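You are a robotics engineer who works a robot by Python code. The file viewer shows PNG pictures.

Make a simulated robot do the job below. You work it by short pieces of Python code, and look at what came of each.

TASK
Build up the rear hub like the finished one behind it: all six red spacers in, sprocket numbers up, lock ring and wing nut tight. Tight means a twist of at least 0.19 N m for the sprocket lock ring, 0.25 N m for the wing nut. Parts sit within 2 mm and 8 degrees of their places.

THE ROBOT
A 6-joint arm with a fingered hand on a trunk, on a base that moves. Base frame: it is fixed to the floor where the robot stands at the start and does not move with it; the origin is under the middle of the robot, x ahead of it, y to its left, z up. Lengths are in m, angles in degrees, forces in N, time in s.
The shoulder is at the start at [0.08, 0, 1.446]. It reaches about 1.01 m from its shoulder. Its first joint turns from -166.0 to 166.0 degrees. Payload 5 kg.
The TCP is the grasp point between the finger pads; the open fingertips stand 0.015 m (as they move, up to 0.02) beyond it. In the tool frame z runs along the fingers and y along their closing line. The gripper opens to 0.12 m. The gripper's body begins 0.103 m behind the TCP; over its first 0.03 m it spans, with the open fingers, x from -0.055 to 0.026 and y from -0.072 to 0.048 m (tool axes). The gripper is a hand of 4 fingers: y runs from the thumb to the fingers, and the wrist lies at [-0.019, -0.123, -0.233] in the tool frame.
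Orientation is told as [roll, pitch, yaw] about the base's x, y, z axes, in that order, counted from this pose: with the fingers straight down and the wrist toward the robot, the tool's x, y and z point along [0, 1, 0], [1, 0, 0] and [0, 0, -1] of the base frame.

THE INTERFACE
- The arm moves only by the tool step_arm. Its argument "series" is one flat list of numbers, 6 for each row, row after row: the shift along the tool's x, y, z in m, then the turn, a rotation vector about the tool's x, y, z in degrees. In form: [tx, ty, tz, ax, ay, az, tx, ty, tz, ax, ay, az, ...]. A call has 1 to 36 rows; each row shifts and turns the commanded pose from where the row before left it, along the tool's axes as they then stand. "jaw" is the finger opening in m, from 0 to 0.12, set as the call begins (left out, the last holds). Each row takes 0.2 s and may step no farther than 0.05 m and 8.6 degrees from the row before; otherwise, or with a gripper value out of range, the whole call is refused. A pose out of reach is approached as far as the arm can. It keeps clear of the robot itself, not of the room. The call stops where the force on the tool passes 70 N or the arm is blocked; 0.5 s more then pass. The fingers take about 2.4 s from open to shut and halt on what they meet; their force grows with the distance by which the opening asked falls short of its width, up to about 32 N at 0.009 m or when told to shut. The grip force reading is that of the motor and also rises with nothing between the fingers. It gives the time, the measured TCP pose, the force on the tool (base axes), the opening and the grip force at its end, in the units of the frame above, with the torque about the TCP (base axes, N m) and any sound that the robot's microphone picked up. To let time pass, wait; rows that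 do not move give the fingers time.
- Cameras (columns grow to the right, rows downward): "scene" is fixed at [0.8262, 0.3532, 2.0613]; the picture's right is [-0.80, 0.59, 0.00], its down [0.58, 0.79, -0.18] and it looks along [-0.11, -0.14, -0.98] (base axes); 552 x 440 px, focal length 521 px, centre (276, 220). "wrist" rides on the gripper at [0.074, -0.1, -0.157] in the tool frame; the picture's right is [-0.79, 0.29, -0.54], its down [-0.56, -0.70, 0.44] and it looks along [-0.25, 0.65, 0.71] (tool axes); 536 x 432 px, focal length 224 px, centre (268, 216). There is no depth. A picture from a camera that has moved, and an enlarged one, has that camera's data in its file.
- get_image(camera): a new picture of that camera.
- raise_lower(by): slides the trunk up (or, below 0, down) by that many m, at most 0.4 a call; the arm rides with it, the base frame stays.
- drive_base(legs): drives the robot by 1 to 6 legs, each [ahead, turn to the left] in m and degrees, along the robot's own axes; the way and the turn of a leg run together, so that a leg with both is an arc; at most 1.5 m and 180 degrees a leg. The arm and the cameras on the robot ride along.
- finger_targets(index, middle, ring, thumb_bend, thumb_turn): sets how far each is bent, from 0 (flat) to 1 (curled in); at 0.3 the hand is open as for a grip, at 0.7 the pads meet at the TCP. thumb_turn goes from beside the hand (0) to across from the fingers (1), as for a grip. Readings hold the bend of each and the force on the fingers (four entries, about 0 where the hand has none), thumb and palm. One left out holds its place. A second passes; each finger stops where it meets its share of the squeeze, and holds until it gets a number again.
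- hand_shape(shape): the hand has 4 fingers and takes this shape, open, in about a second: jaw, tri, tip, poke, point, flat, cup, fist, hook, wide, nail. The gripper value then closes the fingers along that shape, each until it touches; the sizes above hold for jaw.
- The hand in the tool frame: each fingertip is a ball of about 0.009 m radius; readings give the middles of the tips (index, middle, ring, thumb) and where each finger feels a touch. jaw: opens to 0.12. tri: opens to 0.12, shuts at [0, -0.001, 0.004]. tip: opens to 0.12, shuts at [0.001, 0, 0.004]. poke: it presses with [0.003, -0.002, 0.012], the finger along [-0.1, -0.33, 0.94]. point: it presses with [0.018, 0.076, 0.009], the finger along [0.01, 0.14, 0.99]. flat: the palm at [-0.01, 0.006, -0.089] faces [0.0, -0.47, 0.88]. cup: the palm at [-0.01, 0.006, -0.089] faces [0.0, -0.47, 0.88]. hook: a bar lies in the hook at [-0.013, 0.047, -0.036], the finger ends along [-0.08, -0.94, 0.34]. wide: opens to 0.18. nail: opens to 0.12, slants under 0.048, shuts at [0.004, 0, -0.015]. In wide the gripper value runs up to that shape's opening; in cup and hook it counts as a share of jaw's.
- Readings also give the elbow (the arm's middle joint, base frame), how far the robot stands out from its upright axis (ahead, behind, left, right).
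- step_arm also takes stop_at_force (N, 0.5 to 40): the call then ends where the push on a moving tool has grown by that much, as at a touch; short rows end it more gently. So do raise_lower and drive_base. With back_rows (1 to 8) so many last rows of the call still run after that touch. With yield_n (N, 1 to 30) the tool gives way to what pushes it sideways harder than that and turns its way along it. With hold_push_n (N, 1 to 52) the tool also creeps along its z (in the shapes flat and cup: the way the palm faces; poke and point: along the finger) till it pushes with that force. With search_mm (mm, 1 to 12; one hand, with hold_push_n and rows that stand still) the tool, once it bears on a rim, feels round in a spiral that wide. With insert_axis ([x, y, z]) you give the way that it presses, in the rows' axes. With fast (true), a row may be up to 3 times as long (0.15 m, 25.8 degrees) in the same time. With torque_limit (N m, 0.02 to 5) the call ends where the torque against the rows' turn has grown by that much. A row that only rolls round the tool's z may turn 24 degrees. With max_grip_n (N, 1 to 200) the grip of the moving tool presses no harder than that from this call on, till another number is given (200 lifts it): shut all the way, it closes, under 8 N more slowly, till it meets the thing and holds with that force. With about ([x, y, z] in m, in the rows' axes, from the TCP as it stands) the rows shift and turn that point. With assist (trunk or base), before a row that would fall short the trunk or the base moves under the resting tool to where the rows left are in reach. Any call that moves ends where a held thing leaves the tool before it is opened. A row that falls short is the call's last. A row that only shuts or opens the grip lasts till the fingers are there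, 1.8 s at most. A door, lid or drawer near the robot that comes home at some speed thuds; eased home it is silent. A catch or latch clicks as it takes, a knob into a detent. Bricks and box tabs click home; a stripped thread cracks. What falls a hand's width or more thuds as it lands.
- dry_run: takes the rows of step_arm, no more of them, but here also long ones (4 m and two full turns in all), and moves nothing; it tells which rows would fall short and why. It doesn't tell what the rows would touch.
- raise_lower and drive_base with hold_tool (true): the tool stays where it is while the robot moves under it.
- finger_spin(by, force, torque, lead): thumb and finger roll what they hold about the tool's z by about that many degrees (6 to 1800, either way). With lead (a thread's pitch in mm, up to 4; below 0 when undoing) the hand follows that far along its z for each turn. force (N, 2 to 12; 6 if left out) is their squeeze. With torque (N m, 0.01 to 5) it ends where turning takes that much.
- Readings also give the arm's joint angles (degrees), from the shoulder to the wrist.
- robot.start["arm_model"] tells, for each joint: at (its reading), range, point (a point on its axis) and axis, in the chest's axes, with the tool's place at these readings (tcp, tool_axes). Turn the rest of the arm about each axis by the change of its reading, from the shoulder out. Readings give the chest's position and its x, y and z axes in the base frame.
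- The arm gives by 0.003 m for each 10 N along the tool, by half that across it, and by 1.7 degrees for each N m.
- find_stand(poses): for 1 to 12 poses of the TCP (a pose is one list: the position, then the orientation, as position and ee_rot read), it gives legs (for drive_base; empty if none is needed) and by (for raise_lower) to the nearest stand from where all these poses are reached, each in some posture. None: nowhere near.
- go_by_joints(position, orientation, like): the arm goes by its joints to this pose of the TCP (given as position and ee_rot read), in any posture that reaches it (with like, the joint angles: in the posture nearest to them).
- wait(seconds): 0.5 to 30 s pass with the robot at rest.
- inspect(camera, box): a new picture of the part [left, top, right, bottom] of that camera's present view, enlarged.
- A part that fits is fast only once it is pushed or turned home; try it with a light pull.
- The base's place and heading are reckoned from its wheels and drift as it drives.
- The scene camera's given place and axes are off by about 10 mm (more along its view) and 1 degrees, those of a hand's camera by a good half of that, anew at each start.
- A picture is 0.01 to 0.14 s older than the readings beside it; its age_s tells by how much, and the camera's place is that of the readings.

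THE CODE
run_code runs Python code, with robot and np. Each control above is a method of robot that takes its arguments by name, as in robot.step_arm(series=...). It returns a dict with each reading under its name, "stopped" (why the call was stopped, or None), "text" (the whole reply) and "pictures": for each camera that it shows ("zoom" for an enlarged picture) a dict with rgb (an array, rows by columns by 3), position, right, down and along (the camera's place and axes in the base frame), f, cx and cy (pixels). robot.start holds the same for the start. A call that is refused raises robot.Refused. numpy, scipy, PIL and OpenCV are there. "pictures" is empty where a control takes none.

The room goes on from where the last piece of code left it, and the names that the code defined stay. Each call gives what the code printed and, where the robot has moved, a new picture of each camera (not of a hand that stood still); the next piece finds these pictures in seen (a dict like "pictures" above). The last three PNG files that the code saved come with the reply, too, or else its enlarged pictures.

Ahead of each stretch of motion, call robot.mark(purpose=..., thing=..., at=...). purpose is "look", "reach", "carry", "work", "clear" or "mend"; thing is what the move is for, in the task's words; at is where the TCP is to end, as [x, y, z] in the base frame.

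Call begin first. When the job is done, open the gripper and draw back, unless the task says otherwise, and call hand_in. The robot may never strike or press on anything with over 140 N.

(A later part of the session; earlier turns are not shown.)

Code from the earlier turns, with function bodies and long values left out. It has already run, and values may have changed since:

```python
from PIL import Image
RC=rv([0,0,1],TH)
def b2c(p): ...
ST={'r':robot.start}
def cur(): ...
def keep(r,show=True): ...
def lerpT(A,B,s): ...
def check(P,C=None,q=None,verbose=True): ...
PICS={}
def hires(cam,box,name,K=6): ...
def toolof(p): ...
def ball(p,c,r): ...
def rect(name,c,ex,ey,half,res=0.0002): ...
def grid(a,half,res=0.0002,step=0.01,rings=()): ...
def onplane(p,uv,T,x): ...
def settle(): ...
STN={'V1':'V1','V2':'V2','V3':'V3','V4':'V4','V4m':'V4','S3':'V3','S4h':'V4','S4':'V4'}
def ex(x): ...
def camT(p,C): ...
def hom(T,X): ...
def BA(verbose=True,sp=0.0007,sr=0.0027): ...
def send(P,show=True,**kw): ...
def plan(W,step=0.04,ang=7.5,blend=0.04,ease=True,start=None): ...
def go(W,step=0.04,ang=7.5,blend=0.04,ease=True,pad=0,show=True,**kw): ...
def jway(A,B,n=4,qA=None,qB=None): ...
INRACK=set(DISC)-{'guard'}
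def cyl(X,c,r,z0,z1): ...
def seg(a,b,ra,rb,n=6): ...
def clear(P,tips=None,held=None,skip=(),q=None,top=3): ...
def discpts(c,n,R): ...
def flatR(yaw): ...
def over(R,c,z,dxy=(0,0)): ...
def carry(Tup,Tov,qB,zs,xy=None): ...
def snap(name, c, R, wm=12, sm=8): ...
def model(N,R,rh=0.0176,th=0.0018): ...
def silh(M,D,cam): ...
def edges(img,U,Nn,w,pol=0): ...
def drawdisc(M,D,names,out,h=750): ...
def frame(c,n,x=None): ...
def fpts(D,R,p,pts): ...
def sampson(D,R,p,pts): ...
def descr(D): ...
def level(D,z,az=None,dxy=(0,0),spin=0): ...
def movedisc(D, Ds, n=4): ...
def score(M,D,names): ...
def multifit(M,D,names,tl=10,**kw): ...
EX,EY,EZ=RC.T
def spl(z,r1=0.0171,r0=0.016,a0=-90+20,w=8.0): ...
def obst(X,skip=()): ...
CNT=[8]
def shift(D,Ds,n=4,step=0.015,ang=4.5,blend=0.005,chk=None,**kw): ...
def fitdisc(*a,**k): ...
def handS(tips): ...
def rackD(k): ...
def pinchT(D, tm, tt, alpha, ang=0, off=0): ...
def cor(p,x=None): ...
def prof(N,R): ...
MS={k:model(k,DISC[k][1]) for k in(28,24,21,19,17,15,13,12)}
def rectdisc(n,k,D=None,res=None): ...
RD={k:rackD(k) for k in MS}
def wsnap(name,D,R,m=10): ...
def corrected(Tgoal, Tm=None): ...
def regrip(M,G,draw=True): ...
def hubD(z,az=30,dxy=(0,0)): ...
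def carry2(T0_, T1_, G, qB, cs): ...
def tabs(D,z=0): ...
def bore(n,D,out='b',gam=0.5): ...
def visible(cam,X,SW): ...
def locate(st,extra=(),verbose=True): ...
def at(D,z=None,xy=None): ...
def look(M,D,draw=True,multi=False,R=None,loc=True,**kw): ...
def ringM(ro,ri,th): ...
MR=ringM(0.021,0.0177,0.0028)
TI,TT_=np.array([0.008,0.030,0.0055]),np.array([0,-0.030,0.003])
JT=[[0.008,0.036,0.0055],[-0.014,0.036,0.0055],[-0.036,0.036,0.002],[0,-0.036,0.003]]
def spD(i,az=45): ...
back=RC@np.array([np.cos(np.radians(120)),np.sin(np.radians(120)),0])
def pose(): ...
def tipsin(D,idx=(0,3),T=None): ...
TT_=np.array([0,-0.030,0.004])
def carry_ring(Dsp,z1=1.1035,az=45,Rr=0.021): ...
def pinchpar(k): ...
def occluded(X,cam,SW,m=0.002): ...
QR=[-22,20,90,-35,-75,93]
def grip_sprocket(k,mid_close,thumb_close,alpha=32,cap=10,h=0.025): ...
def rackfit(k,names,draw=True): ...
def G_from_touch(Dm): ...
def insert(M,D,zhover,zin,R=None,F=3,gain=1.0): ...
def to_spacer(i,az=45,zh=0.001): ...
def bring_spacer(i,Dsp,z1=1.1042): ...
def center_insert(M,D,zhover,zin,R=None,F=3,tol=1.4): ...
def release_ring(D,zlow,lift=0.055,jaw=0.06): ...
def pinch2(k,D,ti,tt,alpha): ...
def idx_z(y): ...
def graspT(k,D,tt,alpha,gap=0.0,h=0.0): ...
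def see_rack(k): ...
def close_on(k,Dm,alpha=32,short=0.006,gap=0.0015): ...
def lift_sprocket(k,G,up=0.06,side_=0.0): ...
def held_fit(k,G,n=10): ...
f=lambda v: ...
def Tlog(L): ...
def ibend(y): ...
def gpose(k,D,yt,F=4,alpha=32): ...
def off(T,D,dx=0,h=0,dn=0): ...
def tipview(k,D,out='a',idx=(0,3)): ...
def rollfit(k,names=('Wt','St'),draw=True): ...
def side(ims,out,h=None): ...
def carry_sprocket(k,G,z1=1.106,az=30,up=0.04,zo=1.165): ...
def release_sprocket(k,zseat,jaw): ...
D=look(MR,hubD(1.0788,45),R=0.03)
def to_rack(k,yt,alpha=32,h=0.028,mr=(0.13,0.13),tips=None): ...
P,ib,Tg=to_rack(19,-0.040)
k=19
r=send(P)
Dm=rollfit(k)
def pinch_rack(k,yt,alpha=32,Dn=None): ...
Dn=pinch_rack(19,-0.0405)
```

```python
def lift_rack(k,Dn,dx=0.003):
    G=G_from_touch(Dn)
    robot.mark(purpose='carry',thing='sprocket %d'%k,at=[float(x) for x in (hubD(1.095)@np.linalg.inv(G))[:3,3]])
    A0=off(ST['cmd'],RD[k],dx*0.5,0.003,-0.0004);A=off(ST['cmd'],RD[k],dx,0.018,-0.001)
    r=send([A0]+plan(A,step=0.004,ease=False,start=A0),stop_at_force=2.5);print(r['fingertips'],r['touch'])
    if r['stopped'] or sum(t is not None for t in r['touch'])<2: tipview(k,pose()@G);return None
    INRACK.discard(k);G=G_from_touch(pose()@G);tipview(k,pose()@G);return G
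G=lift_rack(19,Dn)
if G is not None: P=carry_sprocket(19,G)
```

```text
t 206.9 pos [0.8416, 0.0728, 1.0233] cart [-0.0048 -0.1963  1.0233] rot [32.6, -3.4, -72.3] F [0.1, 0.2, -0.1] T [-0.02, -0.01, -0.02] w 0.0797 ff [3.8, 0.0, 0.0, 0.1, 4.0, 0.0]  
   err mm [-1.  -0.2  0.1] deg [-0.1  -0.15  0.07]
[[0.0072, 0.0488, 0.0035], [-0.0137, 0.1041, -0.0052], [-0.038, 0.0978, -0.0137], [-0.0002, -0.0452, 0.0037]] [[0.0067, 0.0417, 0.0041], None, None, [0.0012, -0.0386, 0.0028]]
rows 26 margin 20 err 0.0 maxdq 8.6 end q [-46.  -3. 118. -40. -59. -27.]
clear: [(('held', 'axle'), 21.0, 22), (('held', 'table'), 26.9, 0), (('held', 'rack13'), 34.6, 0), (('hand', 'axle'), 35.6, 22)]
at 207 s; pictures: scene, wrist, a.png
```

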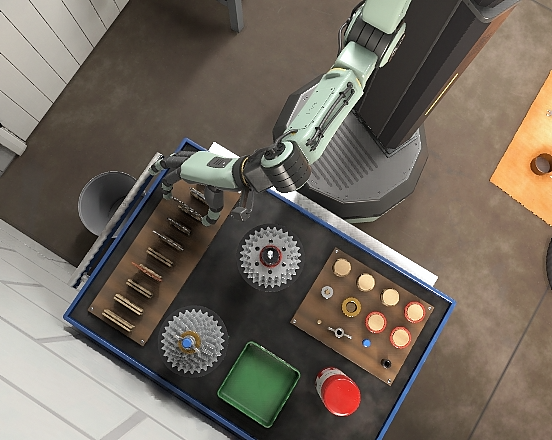

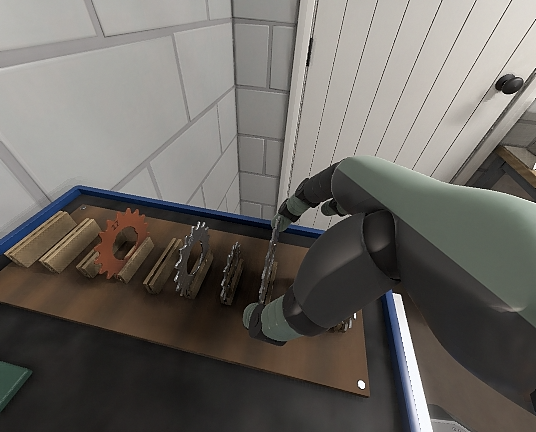

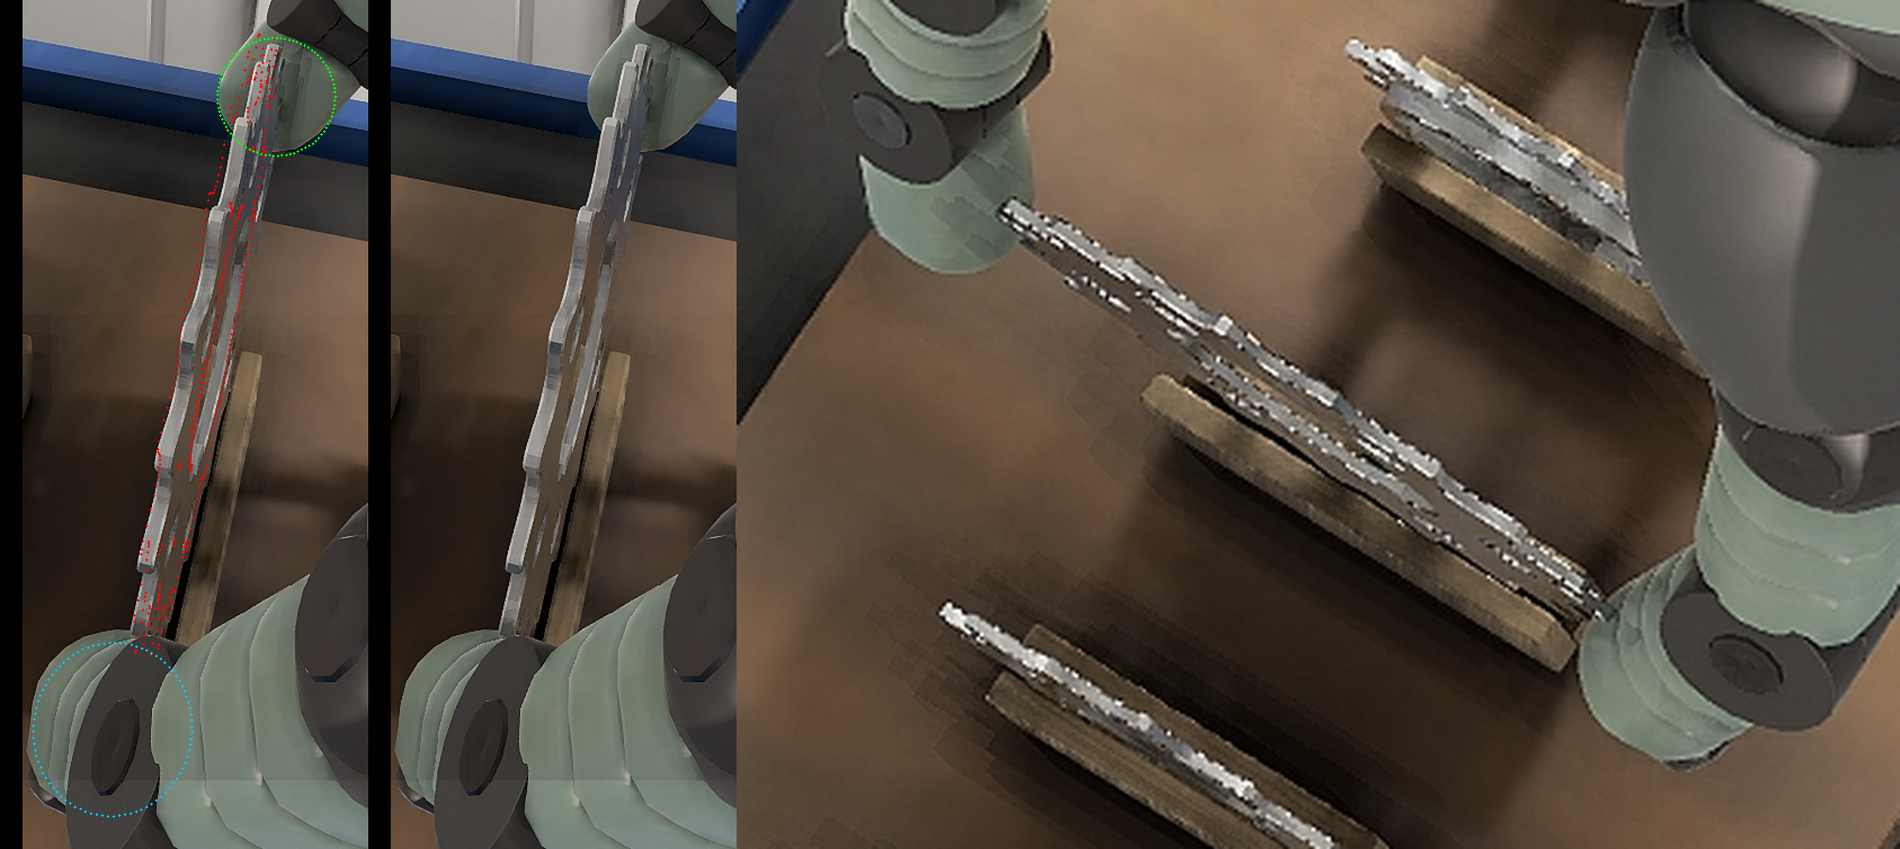

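```python
r=send(P[:-3]);print(r['fingertips'],r['touch'])
if not r['stopped']:
    D=look(MS[k],pose()@G,multi=True);tipsin(D,T=pose())
```

```text
t 212.0 pos [0.77, 0.2466, 1.1635] cart [-0.0032 -0.0084  1.1635] rot [-55.5, -7.3, 53.4] F [-0.4, -0.4, -0.9] T [0.05, 0.01, -0.01] w 0.0797 ff [3.9, 0.0, 0.0, 0.1, 3.8, 0.0]  
   err mm [-1.1  0.5  0.1] deg [-0.13 -0.24  0.07]
[[0.0072, 0.0488, 0.0035], [-0.0137, 0.1041, -0.0052], [-0.038, 0.0978, -0.0137], [-0.0002, -0.0452, 0.0037]] [[0.0069, 0.0419, 0.0036], None, None, [0.0015, -0.0383, 0.0022]]
locate ['b4', 'hL'] res 0.2 d mm [-0.17 -0.3  -0.05]
at [  -2.32   -5.22 1159.82] tilt [-4.27 -0.16] az 27.64 inl [(254, 0.89), (309, 0.89)] woff [-0.01  0.08 -0.01] bias [-0.28 -0.12 -0.08  0.01]
tips [[46.7, 1.2, -0.7], [-47.2, -7.7, -0.6]] touch [[39.8, 0.6, -0.9], [-40.3, -5.2, -0.7]] grip 3.8
at 212 s; pictures: scene, wrist, a.png
```

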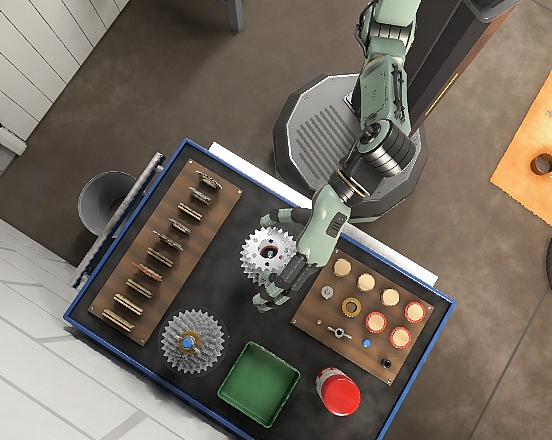

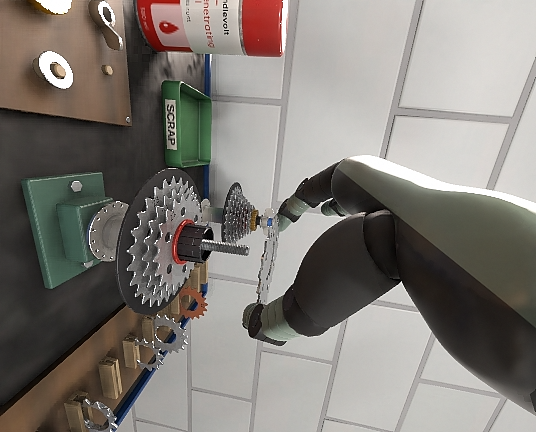

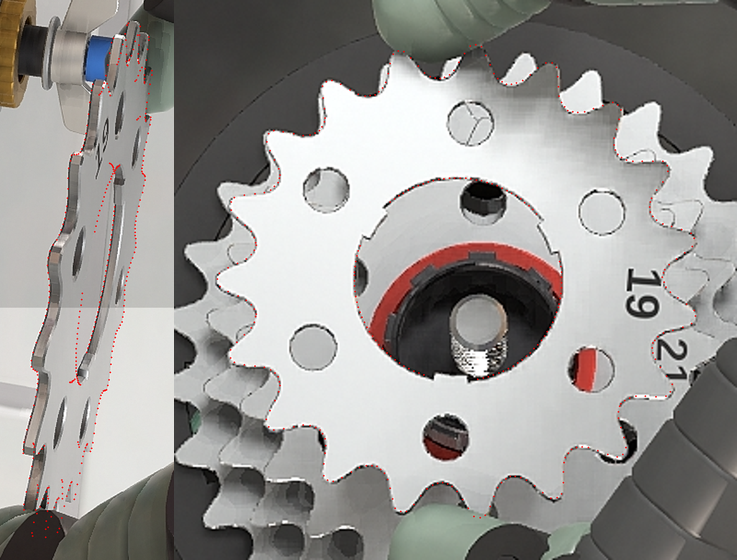

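```python
D=shift(D,[hubD(1.143),hubD(1.103)]);D=look(MS[k],D);bore('S%d'%CNT[0],D)
```

```text
t 213.6 pos [0.7729, 0.2509, 1.1065] cart [ 0.0012 -0.0055  1.1065] rot [-53.4, -3.6, 55.5] F [-0.6, -0.8, -0.8] T [-0.01, -0.01, 0.01] w 0.0797 ff [3.8, 0.1, 0.0, 0.0, 3.8, 0.1]  
   err mm [ 0.5 -2.  -0. ] deg [-0.02 -0.26 -0.05]
locate ['b4', 'hL'] res 0.2 d mm [0.21 0.3  0.34]
at [   1.13   -2.07 1101.97] tilt [-0.25  0.07] az 29.80 inl [(239, 0.86), (299, 0.97)] woff [ 0.03 -0.1   0.01] bias [-0.13  0.01 -0.1   0.04]
at 214 s; pictures: scene, wrist, a.png, b.png
```

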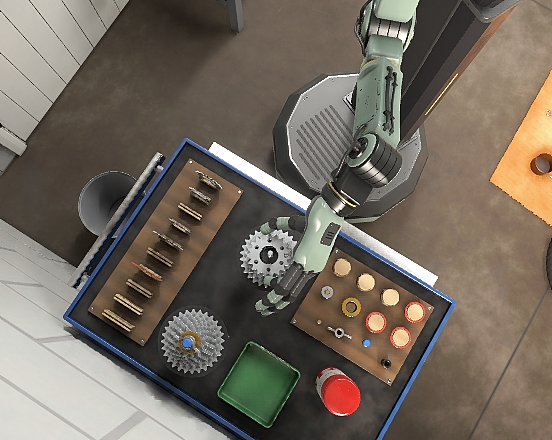

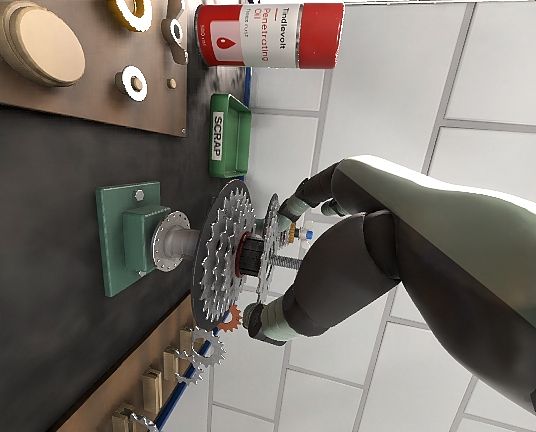

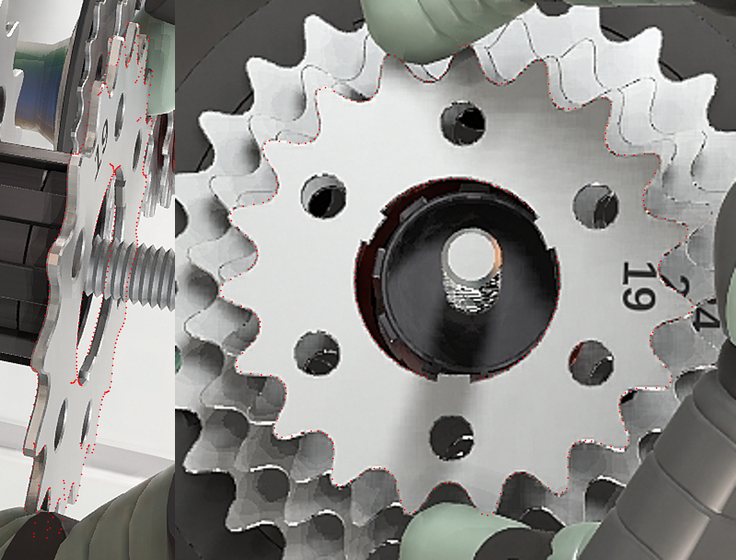

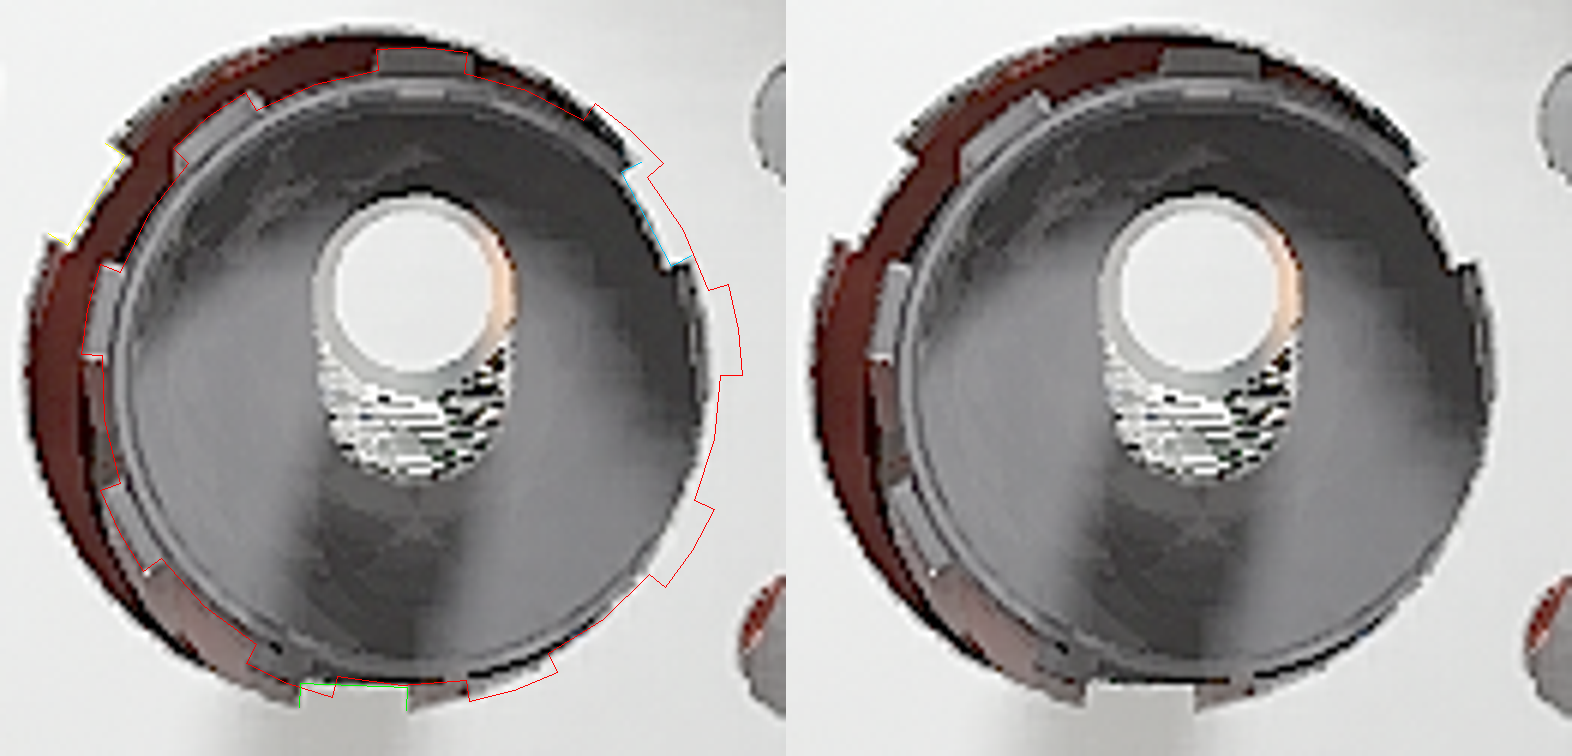

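```python
def seat(M,D,zh,zin,R=None,F=3,tol=1.0,step=0.0028):
    for i in range(3):
        c=b2c(D[:3,3])
        if np.hypot(*c[:2])<tol*1e-3: break
        D=shift(D,at(D,max(zh,min(c[2],zh+0.0008)),(0,0)),step=0.003,ang=1,stop_at_force=F);D=look(M,D,R=R)
    else: return D
    c=b2c(D[:3,3])
    D=shift(D,[at(D,min(c[2],zh),(0,0)),at(D,zin,(0,0))],step=step,ang=1,blend=0.0003,stop_at_force=F)
    if ST['r']['stopped']: D=at(D,zh-0.001)
    D=look(M,D,R=R);tipsin(D,T=pose());return D
D=seat(MS[k],D,1.1015,1.0925)
```

```text
t 214.4 pos [0.7698, 0.2533, 1.1063] cart [-0.0008 -0.0021  1.1063] rot [-53.4, -3.6, 55.5] F [0.5, -0.1, -0.3] T [0.01, -0.02, 0.0] w 0.0797 ff [3.8, 0.0, 0.0, 0.0, 3.8, 0.1]  
   err mm [-0.3 -0.6 -0.2] deg [-0.02 -0.26 -0.05]
locate ['b4', 'hL'] res 0.2 d mm [0.34 0.37 0.44]
at [   0.9     0.06 1101.9 ] tilt [-0.21  0.03] az 29.71 inl [(239, 0.88), (306, 0.96)] woff [ 0.   -0.12  0.01] bias [-0.13 -0.01 -0.15  0.11]
t 215.9 pos [0.77, 0.2531, 1.098] cart [-0.0007 -0.0024  1.098 ] rot [-53.4, -3.6, 55.5] F [0.1, -0.3, 0.2] T [0.02, 0.02, 0.01] w 0.0797 ff [3.8, 0.0, 0.1, 0.1, 3.7, 0.0]  
   err mm [ 0.7 -0.8  0.9] deg [-0.02 -0.26 -0.05]
locate ['b4', 'hL'] res 0.7 d mm [-0.2   1.06 -0.98]
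at [  -0.43    0.28 1092.48] tilt [-0.98  1.11] az 29.76 inl [(194, 0.8), (243, 0.97)] woff [-0.03 -0.4   0.05] bias [-0.25 -0.01 -0.15  0.04]
tips [[46.1, 0.9, 0.7], [-47.7, -8.2, 0.8]] touch [[38.8, 0.9, -0.2], [-40.7, -6.7, 1.3]] grip 3.3
at 216 s; pictures: scene, wrist, a.png
```

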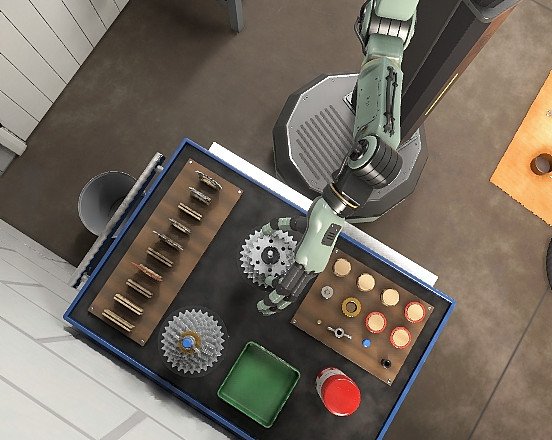

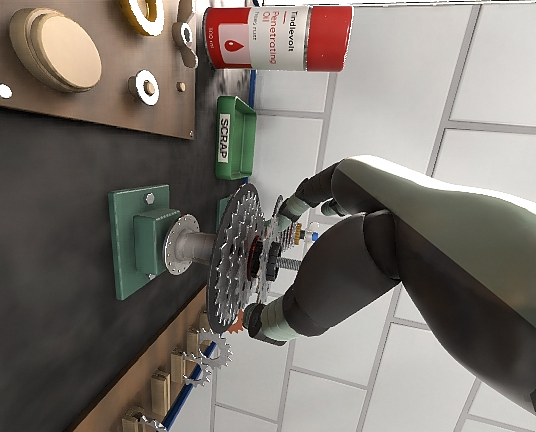

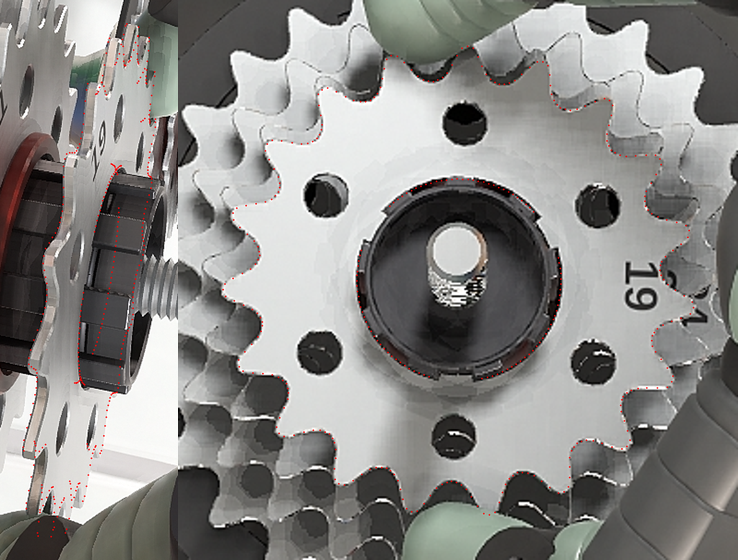

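```python
def to_spacer(i,az=45,zh=0.001,zmax=0.0026):
    Dsp=spD(i,az);Tg=pinchT(Dsp,TI,TT_,45);Tg[2,3]+=zh
    A=ST['cmd'].copy();A[:3,3]+=0.022*EZ+0.010*back
    B=A.copy();B[:3,3]+=0.045*back
    C1=lerpT(B,Tg,0.8);C1[2,3]=1.065
    Tpre=Tg.copy();Tpre[2,3]+=0.02
    P1=plan([A,B],step=0.025,blend=0.015);P2=plan([C1,Tpre],step=0.022,blend=0.04,start=B)
    clear(P1);m,e=check(P1+P2);assert m>3 and e<1e-3;clear(P2,JT)
    robot.mark(purpose='reach',thing='red spacer %d'%(i+1),at=[float(x) for x in Tg[:3,3]])
    r=send(P1)
    if r['stopped']: return
    r=send(P2,jaw=0.054);print(r['shape'],r['fingertips'])
    r=go(corrected(Tg,pose()),step=0.008,stop_at_force=3);tipsin(Dsp,T=pose())
    if r['stopped']: return
    e=pose()[2,3]-Tg[2,3]+zh
    if e>zmax: A=ST['cmd'].copy();A[2,3]-=e-zh-0.0003;r=send([A],stop_at_force=3);tipsin(Dsp,T=pose())
    r=keep(robot.step_arm(series=[0]*6,jaw=0.034,max_grip_n=5));tipsin(Dsp,T=pose())
    snap('g',Dsp[:3,3],0.035);side([Image.fromarray(PICS[n]['rgb']) for n in('Wg','Sg')],'b',h=450)
    return Dsp
D=release_sprocket(19,1.0812,0.10)
if abs(b2c(D[:3,3])[2]-1.0812)<0.0007 and D[2,2]>0.9995: Dsp=to_spacer(3)
```

```text
t 217.4 pos [0.7698, 0.2532, 1.0983] cart [-0.0008 -0.0022  1.0983] rot [-53.4, -3.6, 55.5] F [0.3, -0.3, -0.4] T [0.03, -0.02, 0.01] w 0.1047 ff [0.0, 0.0, 0.1, 0.1, 0.0, 0.0]  
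jaw [[0.007, 0.059, 0.0049], [-0.0137, 0.0682, 0.0047], [-0.0358, 0.0711, 0.0002], [0.0003, -0.0611, 0.0044]]
locate ['b4', 'hL'] res 0.7 d mm [-0.15  1.09 -0.9 ]
at [   0.07    0.09 1081.5 ] tilt [ 0.24 -0.25] az 29.91 inl [(256, 0.79), (273, 0.99)] woff [-0.04 -0.46  0.03] bias [-0.24  0.04 -0.27  0.03]
clear: [(('hand', 'st4'), 15.4, 0), (('hand', 'st3'), 16.7, 0), (('hand', 'st2'), 18.7, 0)]
rows 21 margin 26 err 0.0 maxdq 3.5 end q [-79.  12.  89. -51. -67.   8.]
clear: [(('hand', 'table'), 23.3, 15), (('hand', 'st4'), 31.8, 0), (('hand', 'st3'), 33.2, 0)]
t 218.8 pos [0.7246, 0.2856, 1.1197] cart [-0.0299  0.0452  1.1197] rot [-53.3, -3.6, 55.6] F [-0.3, 0.3, -0.2] T [0.02, 0.0, 0.01] w 0.1007 ff [0.0, 0.0, 0.1, 0.0, 0.1, 0.0]  
   err mm [-1.  -0.9  0.6] deg [ 0.06 -0.2   0.06]
t 222.5 pos [0.5859, 0.5135, 1.0058] cart [-0.069   0.3091  1.0058] rot [-44.8, -6.4, 63.4] F [0.0, 0.4, -0.8] T [-0.04, 0.02, -0.03] w 0.0537 ff [0.0, 0.0, 0.0, 0.1, 0.0, 0.0]  
   err mm [-0.3  1.8 -0.7] deg [-0.08 -0.12 -0.11]
jaw [[0.0079, 0.0362, 0.0051], [-0.0147, 0.0364, 0.0036], [-0.035, 0.0365, -0.0001], [0.0007, -0.0376, 0.0043]]
t 223.8 pos [0.587, 0.5115, 0.987] cart [-0.0688  0.3068  0.987 ] rot [-44.8, -6.5, 63.4] F [-0.3, -0.4, 0.7] T [-0.01, -0.01, 0.0] w 0.0537 ff [0.0, 0.0, 0.0, 0.0, 0.2, 0.0]  
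   err mm [-0.2 -0.1 -0. ] deg [-0.02 -0.19 -0.11]
tips [[34.6, -1.3, 2.7], [-39.4, -0.0, 0.1]] touch [] grip 0.0
t 225.1 pos [0.587, 0.5118, 0.9871] cart [-0.0687  0.3071  0.9871] rot [-44.8, -6.6, 63.5] F [-0.1, -0.5, 0.5] T [0.0, 0.02, -0.04] w 0.0372 ff [3.4, 0.1, 0.0, 0.1, 3.5, 0.0]  
tips [[27.1, -0.8, 1.5], [-28.6, 0.0, 2.2]] touch [[20.9, 0.5, 2.6], [-21.1, 1.6, 2.8]] grip 4.9
at 225 s; pictures: scene, wrist, a.png, b.png
```

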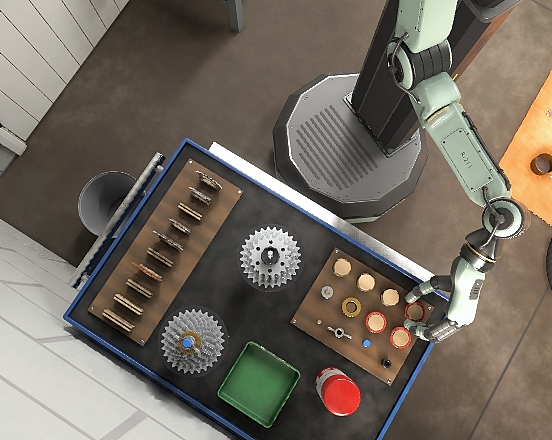

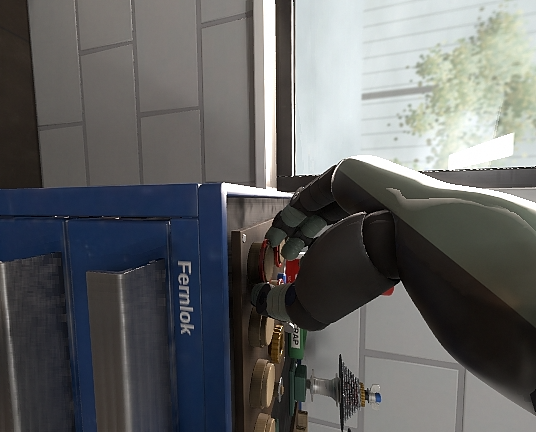

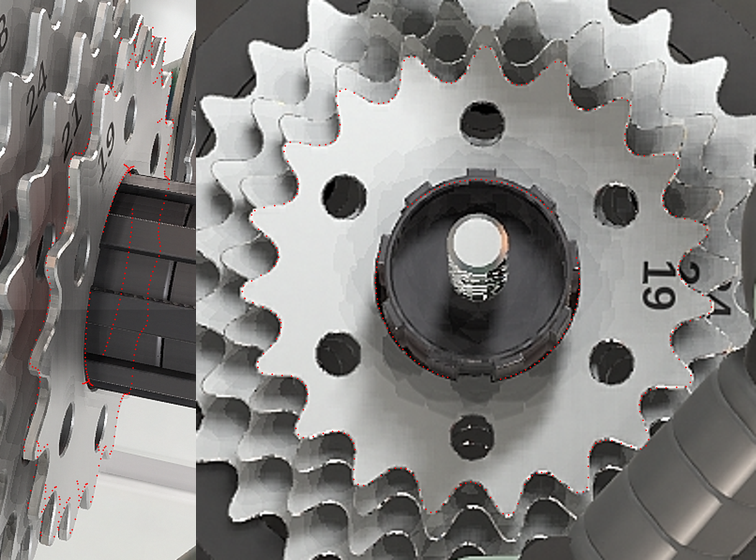

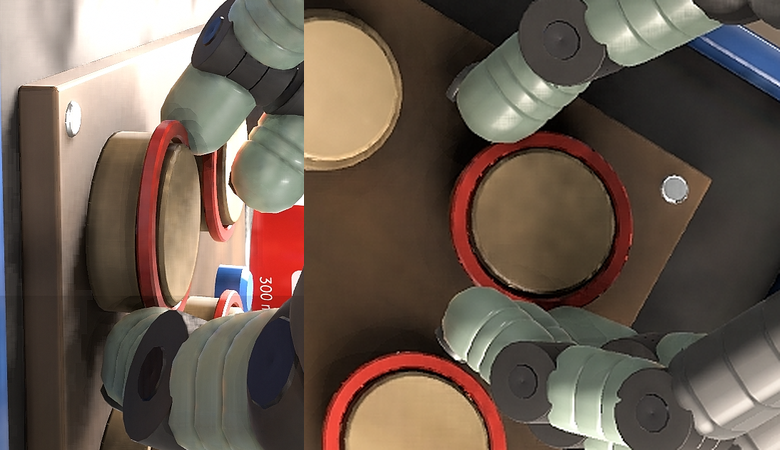

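```python
D=bring_spacer(3,Dsp);tipsin(D,T=pose())
if sum(t is not None for t in ST['r']['touch'])>=2 and D[2,2]>np.cos(np.radians(4)) and np.hypot(*b2c(D[:3,3])[:2])<0.005:
    D=seat(MR,D,1.1023,1.0942,R=0.03,F=2.5,tol=1.2)
```

```text
rows 20 margin 17 err 0.0 maxdq 5.1 end q [-36.  -2. 124. -12. -63. -42.]
clear: [(('held', 'axle'), 22.5, 14), (('hand', 'axle'), 23.1, 14), (('hand', 'table'), 27.4, 0)]
t 229.6 pos [0.7675, 0.2523, 1.115] cart [-0.0033 -0.0021  1.115 ] rot [-45.1, -6.4, 63.3] F [-0.2, -1.1, 1.0] T [0.02, -0.03, -0.02] w 0.0341 ff [2.9, 0.0, 0.0, 0.1, 2.9, 0.0]  
   err mm [-2.  -0.4  2.9] deg [-0.26 -0.11 -0.17]
[[0.0074, 0.0283, 0.0054], [-0.0136, 0.0244, 0.0037], [-0.035, 0.0198, -0.0003], [-0.0002, -0.0291, 0.0039]] 2.3
locate ['b1', 'b4', 'hL', 'hR'] res 2.1 d mm [-0.13  0.6  -0.33]
at [  -2.15   -1.49 1106.49] tilt [0.64 0.41] az 44.71 inl [(200, 0.86), (191, 0.96)] woff [ 0.02  0.17 -0.02] bias [ 0.    0.11  0.04 -0.4 ]
tips [[27.4, -1.3, 2.8], [-30.5, -1.1, 2.1]] touch [[20.4, 0.7, 2.0], [-22.1, 0.8, 1.9]] grip 2.3
t 230.7 pos [0.7703, 0.2548, 1.1089] cart [ 0.0003 -0.0009  1.1089] rot [-45.1, -6.4, 63.3] F [0.1, 0.5, -0.3] T [0.02, -0.04, -0.02] w 0.0354 ff [2.7, 0.0, 0.0, 0.0, 2.7, 0.0]  
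   err mm [-0.6 -0.7  0.2] deg [-0.26 -0.11 -0.17]
locate ['b1', 'b4', 'hL', 'hR'] res 2.4 d mm [ 0.59  0.02 -0.25]
at [   1.04   -0.22 1104.26] tilt [2.72 2.34] az 44.72 inl [(176, 0.67), (200, 0.88)] woff [ 0.04 -0.27  0.02] bias [-0.08  0.05  0.33  0.25]
t 232.2 pos [0.7692, 0.2555, 1.0995] cart [-0.0005  0.0001  1.0995] rot [-45.1, -6.4, 63.3] F [0.7, 0.3, 2.2] T [-0.05, -0.01, 0.02] w 0.0354 ff [2.8, 0.0, 0.0, 0.0, 3.6, 0.0]  
   err mm [-0.3  0.2  0.8] deg [-0.26 -0.11 -0.17]
locate ['b1', 'b4', 'hL', 'hR'] res 2.8 d mm [ 0.26  0.5  -1.03]
at [  -0.17    0.18 1092.44] tilt [5.4  2.61] az 44.76 inl [(137, 0.76), (170, 0.94)] woff [ 0.12 -0.34  0.02] bias [-0.03  0.01  0.05 -0.48]
tips [[27.6, -1.2, 3.8], [-30.5, -1.0, -1.2]] touch [[20.0, 1.0, 2.3], [-23.9, -0.5, -3.8]] grip 3.1
at 232 s; pictures: scene, wrist, a.png
```

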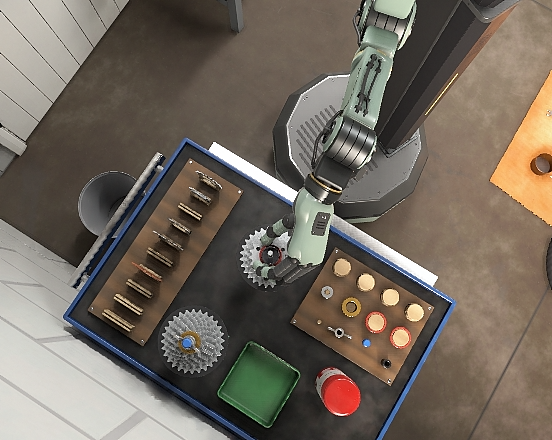

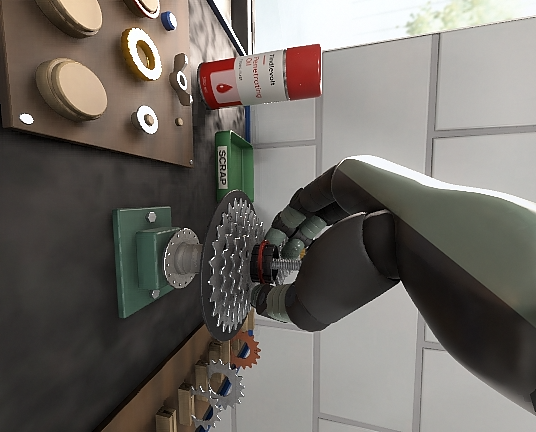

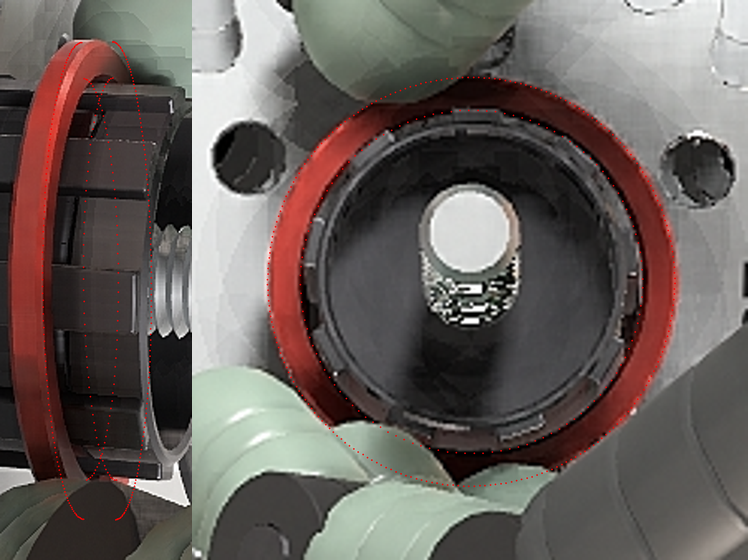

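```python
def release_ring(thing,lift=0.055,jaw=0.06,dz=0.001):
    robot.mark(purpose='clear',thing=thing,at=[float(x) for x in ST['cmd'][:3,3]+lift*EZ])
    A0=ST['cmd'].copy();A0[2,3]+=dz;A=ST['cmd'].copy();A[:3,3]+=lift*EZ
    return send([A0]*3+plan(A,step=0.025,start=A0),jaw=jaw,max_grip_n=200)
r=release_ring('red spacer 4');print(r['fingertips'])
D=look(MR,hubD(1.0835,45),R=0.03)
k=17;P,ib,Tg=to_rack(k,-0.040)
```

```text
t 235.1 pos [0.7686, 0.2537, 1.1521] cart [-0.0017 -0.0013  1.1521] rot [-45.1, -6.4, 63.4] F [0.1, -0.1, 1.5] T [0.0, 0.04, 0.0] w 0.0589 ff [0.1, 0.0, 0.0, 0.1, 0.1, 0.1]  
   err mm [-1.6 -1.3 -1.6] deg [-0.26 -0.11 -0.07]
[[0.0078, 0.039, 0.0044], [-0.0139, 0.0373, 0.0054], [-0.0351, 0.0391, 0.0001], [-0.0001, -0.0398, 0.0036]]
locate ['b4', 'hL', 'hR'] res 1.5 d mm [ 0.12  0.99 -0.84]
at [   0.17    0.4  1083.01] tilt [ 0.66 -0.17] az 45.00 inl [(225, 0.98), (198, 0.94)] woff [ 0.04 -0.28  0.01] bias [-0.32  0.09 -0.27 -0.12]
rows 23 margin 19 err 0.0 maxdq 9.1 end q [-24.  14.  92. -45. -81. 104.]
clear: [(('hand', 'rack17'), 6.8, 22), (('hand', 'axle'), 28.1, 0), (('hand', 'rack13'), 34.2, 22), (('arm', 'axle'), 40.2, 22)]
clear: [(('hand', 'rack17'), -4.2, 1), (('hand', 'rack13'), 15.1, 1), (('hand', 'table'), 18.7, 0), (('hand', 'axle'), 22.4, 0), (('arm', 'axle'), 22.6, 0)]
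index 0.039896212678774516 0.335
at 235 s; pictures: scene, wrist, a.png
```

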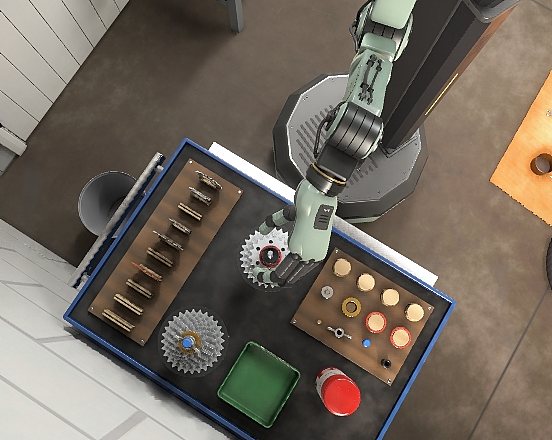

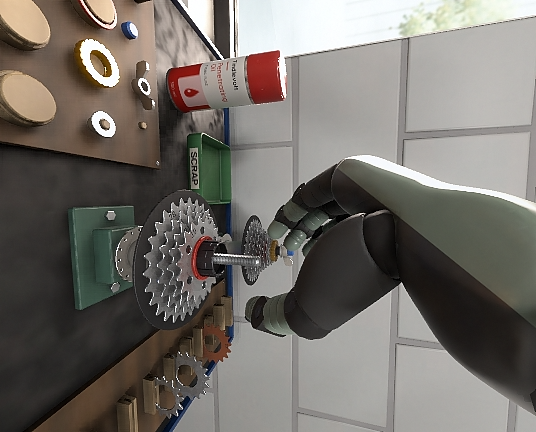

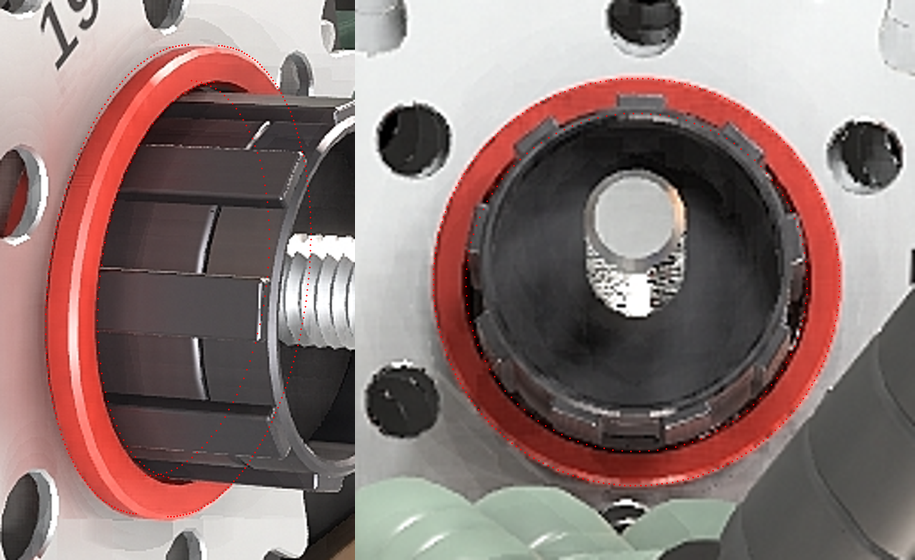

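```python
robot.mark(purpose='reach',thing='sprocket 17',at=[float(x) for x in Tg[:3,3]])
r=keep(robot.finger_targets(index=ib,middle=0.13,ring=0.13));print(r['fingertips'])
r=send(P);print(r['fingertips'])
Dn=see_rack(k);Image.open('a.png').save('b.png')
if not r['stopped'] and np.linalg.norm(Dn[:3,3]-RD[k][:3,3])<0.0022: Dn=pinch_rack(k,-0.040,Dn=Dn)
```

```text
t 236.3 pos [0.7686, 0.2537, 1.1518] cart [-0.0017 -0.0013  1.1518] rot [-45.1, -6.4, 63.3] F [0.0, -0.3, 0.4] T [0.0, 0.0, 0.0] w 0.0821 ff [0.0, 0.1, 0.0, 0.0, 0.1, 0.0]  
[[0.0086, 0.0573, 0.0053], [-0.0134, 0.0932, -0.0019], [-0.0385, 0.0906, -0.0094], [-0.0001, -0.0398, 0.0036]]
t 241.3 pos [0.9077, 0.1069, 1.0311] cart [ 0.0694 -0.1906  1.0311] rot [32.5, -3.7, -72.7] F [-0.3, -0.3, -0.2] T [0.02, -0.02, -0.01] w 0.0894 ff [0.0, 0.0, 0.0, 0.0, 0.0, 0.1]  
   err mm [-0.2 -0.6  1.5] deg [0.03 0.03 0.15]
[[0.0079, 0.0642, 0.0047], [-0.014, 0.1032, -0.0048], [-0.0389, 0.1001, -0.0129], [-0.0001, -0.0398, 0.0036]]
seen offset mm [-0.4  0.1  0.5]
cam-reading mm -0.2 0.4 -2.2
t 242.9 pos [0.909, 0.1007, 1.0023] cart [ 0.0681 -0.1968  1.0023] rot [32.5, -3.7, -72.6] F [-0.7, -0.4, -1.5] T [0.04, 0.01, 0.02] w 0.0902 ff [0.0, 0.1, 0.0, 0.0, 0.6, 0.1]  
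   err mm [-1.4 -0.6 -0.5] deg [0.03 0.03 0.25]
tips [[62.3, 2.3, 3.9], [-42.3, -7.5, 1.2]] touch [[-33.0, -6.9, 0.6]] grip 0.9
t 244.2 pos [0.909, 0.1006, 1.0022] cart [ 0.0681 -0.1969  1.0022] rot [32.5, -3.7, -72.7] F [-0.1, -0.4, 0.1] T [-0.03, 0.02, -0.01] w 0.0725 ff [1.8, 0.0, 0.0, 0.0, 1.9, 0.1]  
tips [[43.1, 1.8, 2.1], [-43.2, -7.2, 1.1]] touch [[35.8, 1.4, 1.1], [-35.1, -6.7, 0.3]] grip 1.5
[[0.0084, 0.0448, 0.004], [-0.014, 0.1032, -0.0048], [-0.0389, 0.1001, -0.0129], [0.0004, -0.0416, 0.0029]] [0.1, 0.22, 0.0]
at 244 s; pictures: scene, wrist, b.png, a.png
```

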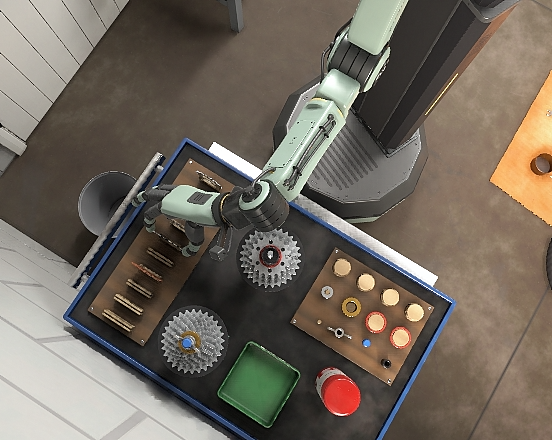

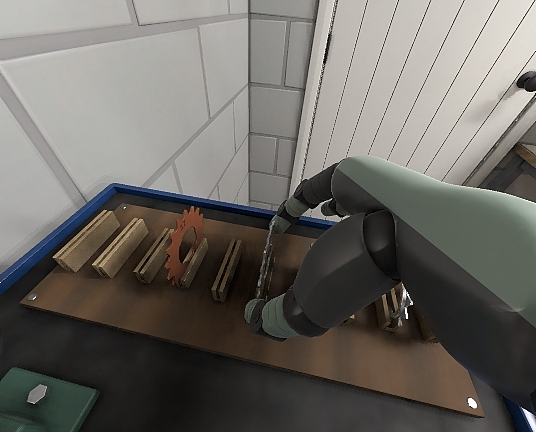

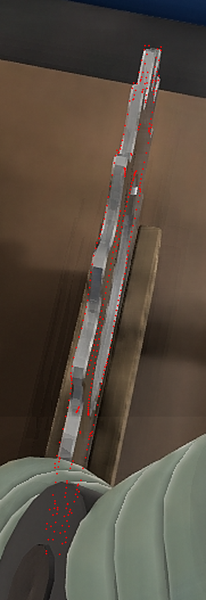

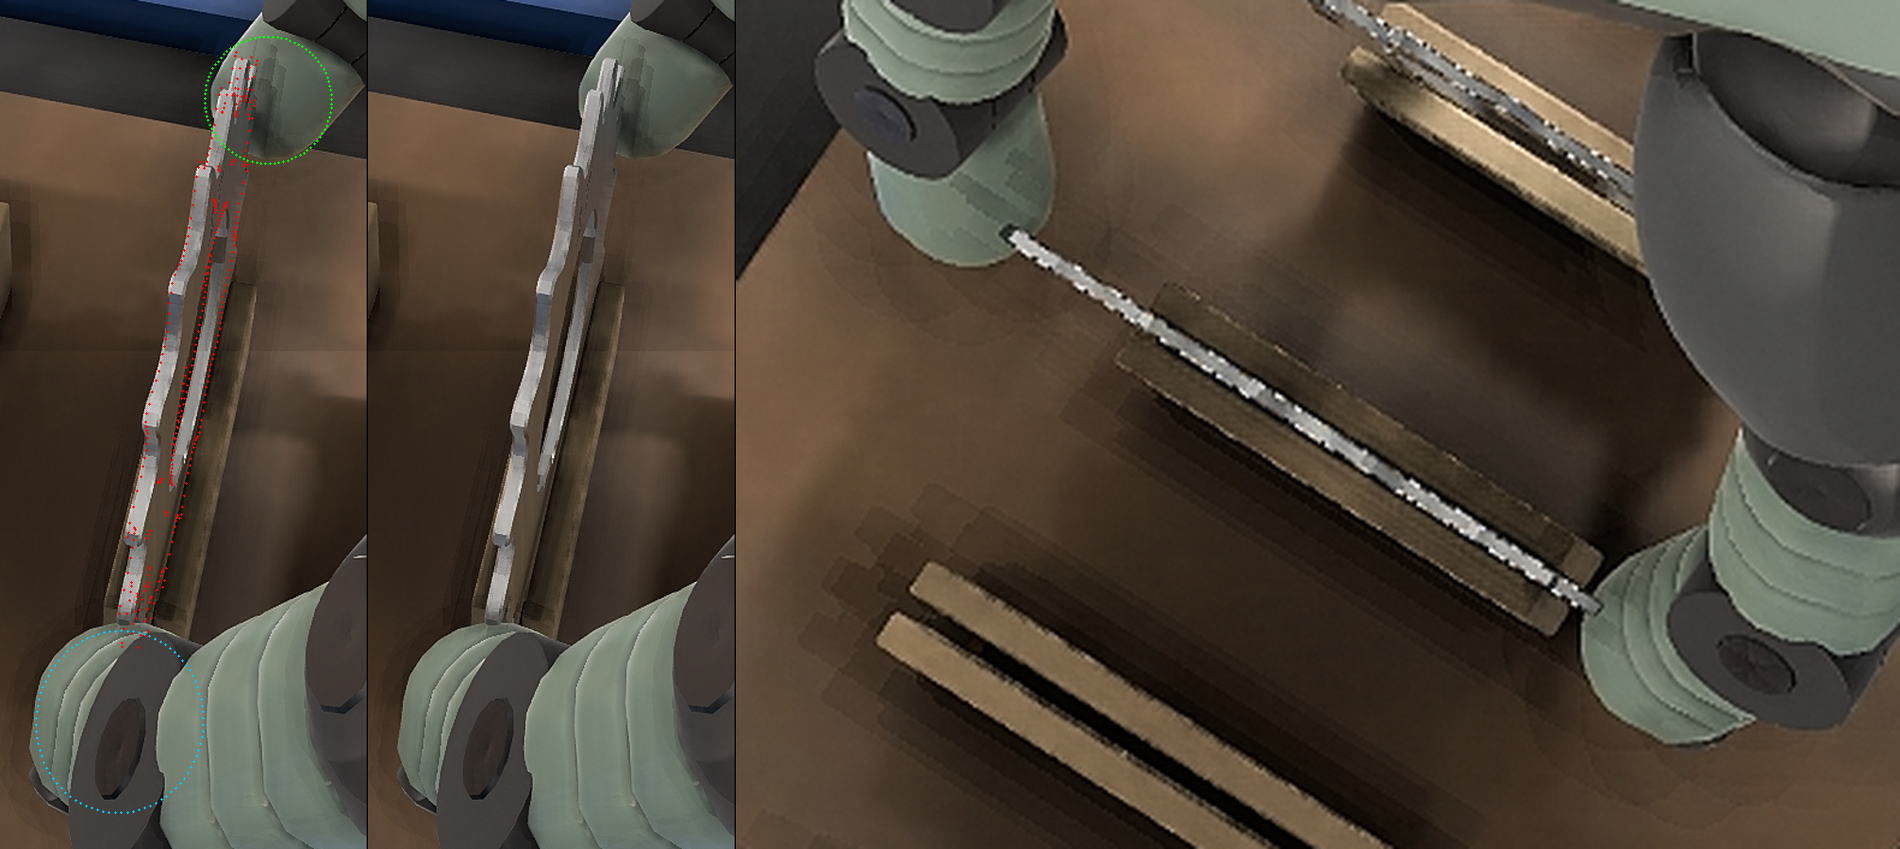

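```python
G=lift_rack(k,Dn)
if G is not None: P=carry_sprocket(k,G)
```

```text
t 245.5 pos [0.912, 0.1007, 1.021] cart [ 0.0709 -0.198   1.021 ] rot [32.5, -3.7, -72.7] F [0.1, -0.4, 0.2] T [0.03, 0.03, -0.03] w 0.0721 ff [2.0, 0.0, 0.0, 0.0, 2.1, 0.1]  
   err mm [0.4 1.2 0.2] deg [0.03 0.03 0.15]
[[0.0069, 0.0441, 0.0047], [-0.014, 0.1032, -0.0048], [-0.0389, 0.1001, -0.0129], [-0.0007, -0.0424, 0.003]] [[0.0078, 0.037, 0.0062], None, None, [0.0007, -0.0346, 0.0039]]
rows 26 margin 22 err 0.0 maxdq 8.8 end q [-46.  -3. 119. -39. -58. -27.]
clear: [(('held', 'axle'), 20.5, 22), (('held', 'table'), 28.8, 0), (('hand', 'rack13'), 31.9, 0), (('hand', 'axle'), 35.5, 22)]
at 246 s; pictures: scene, wrist, a.png
```

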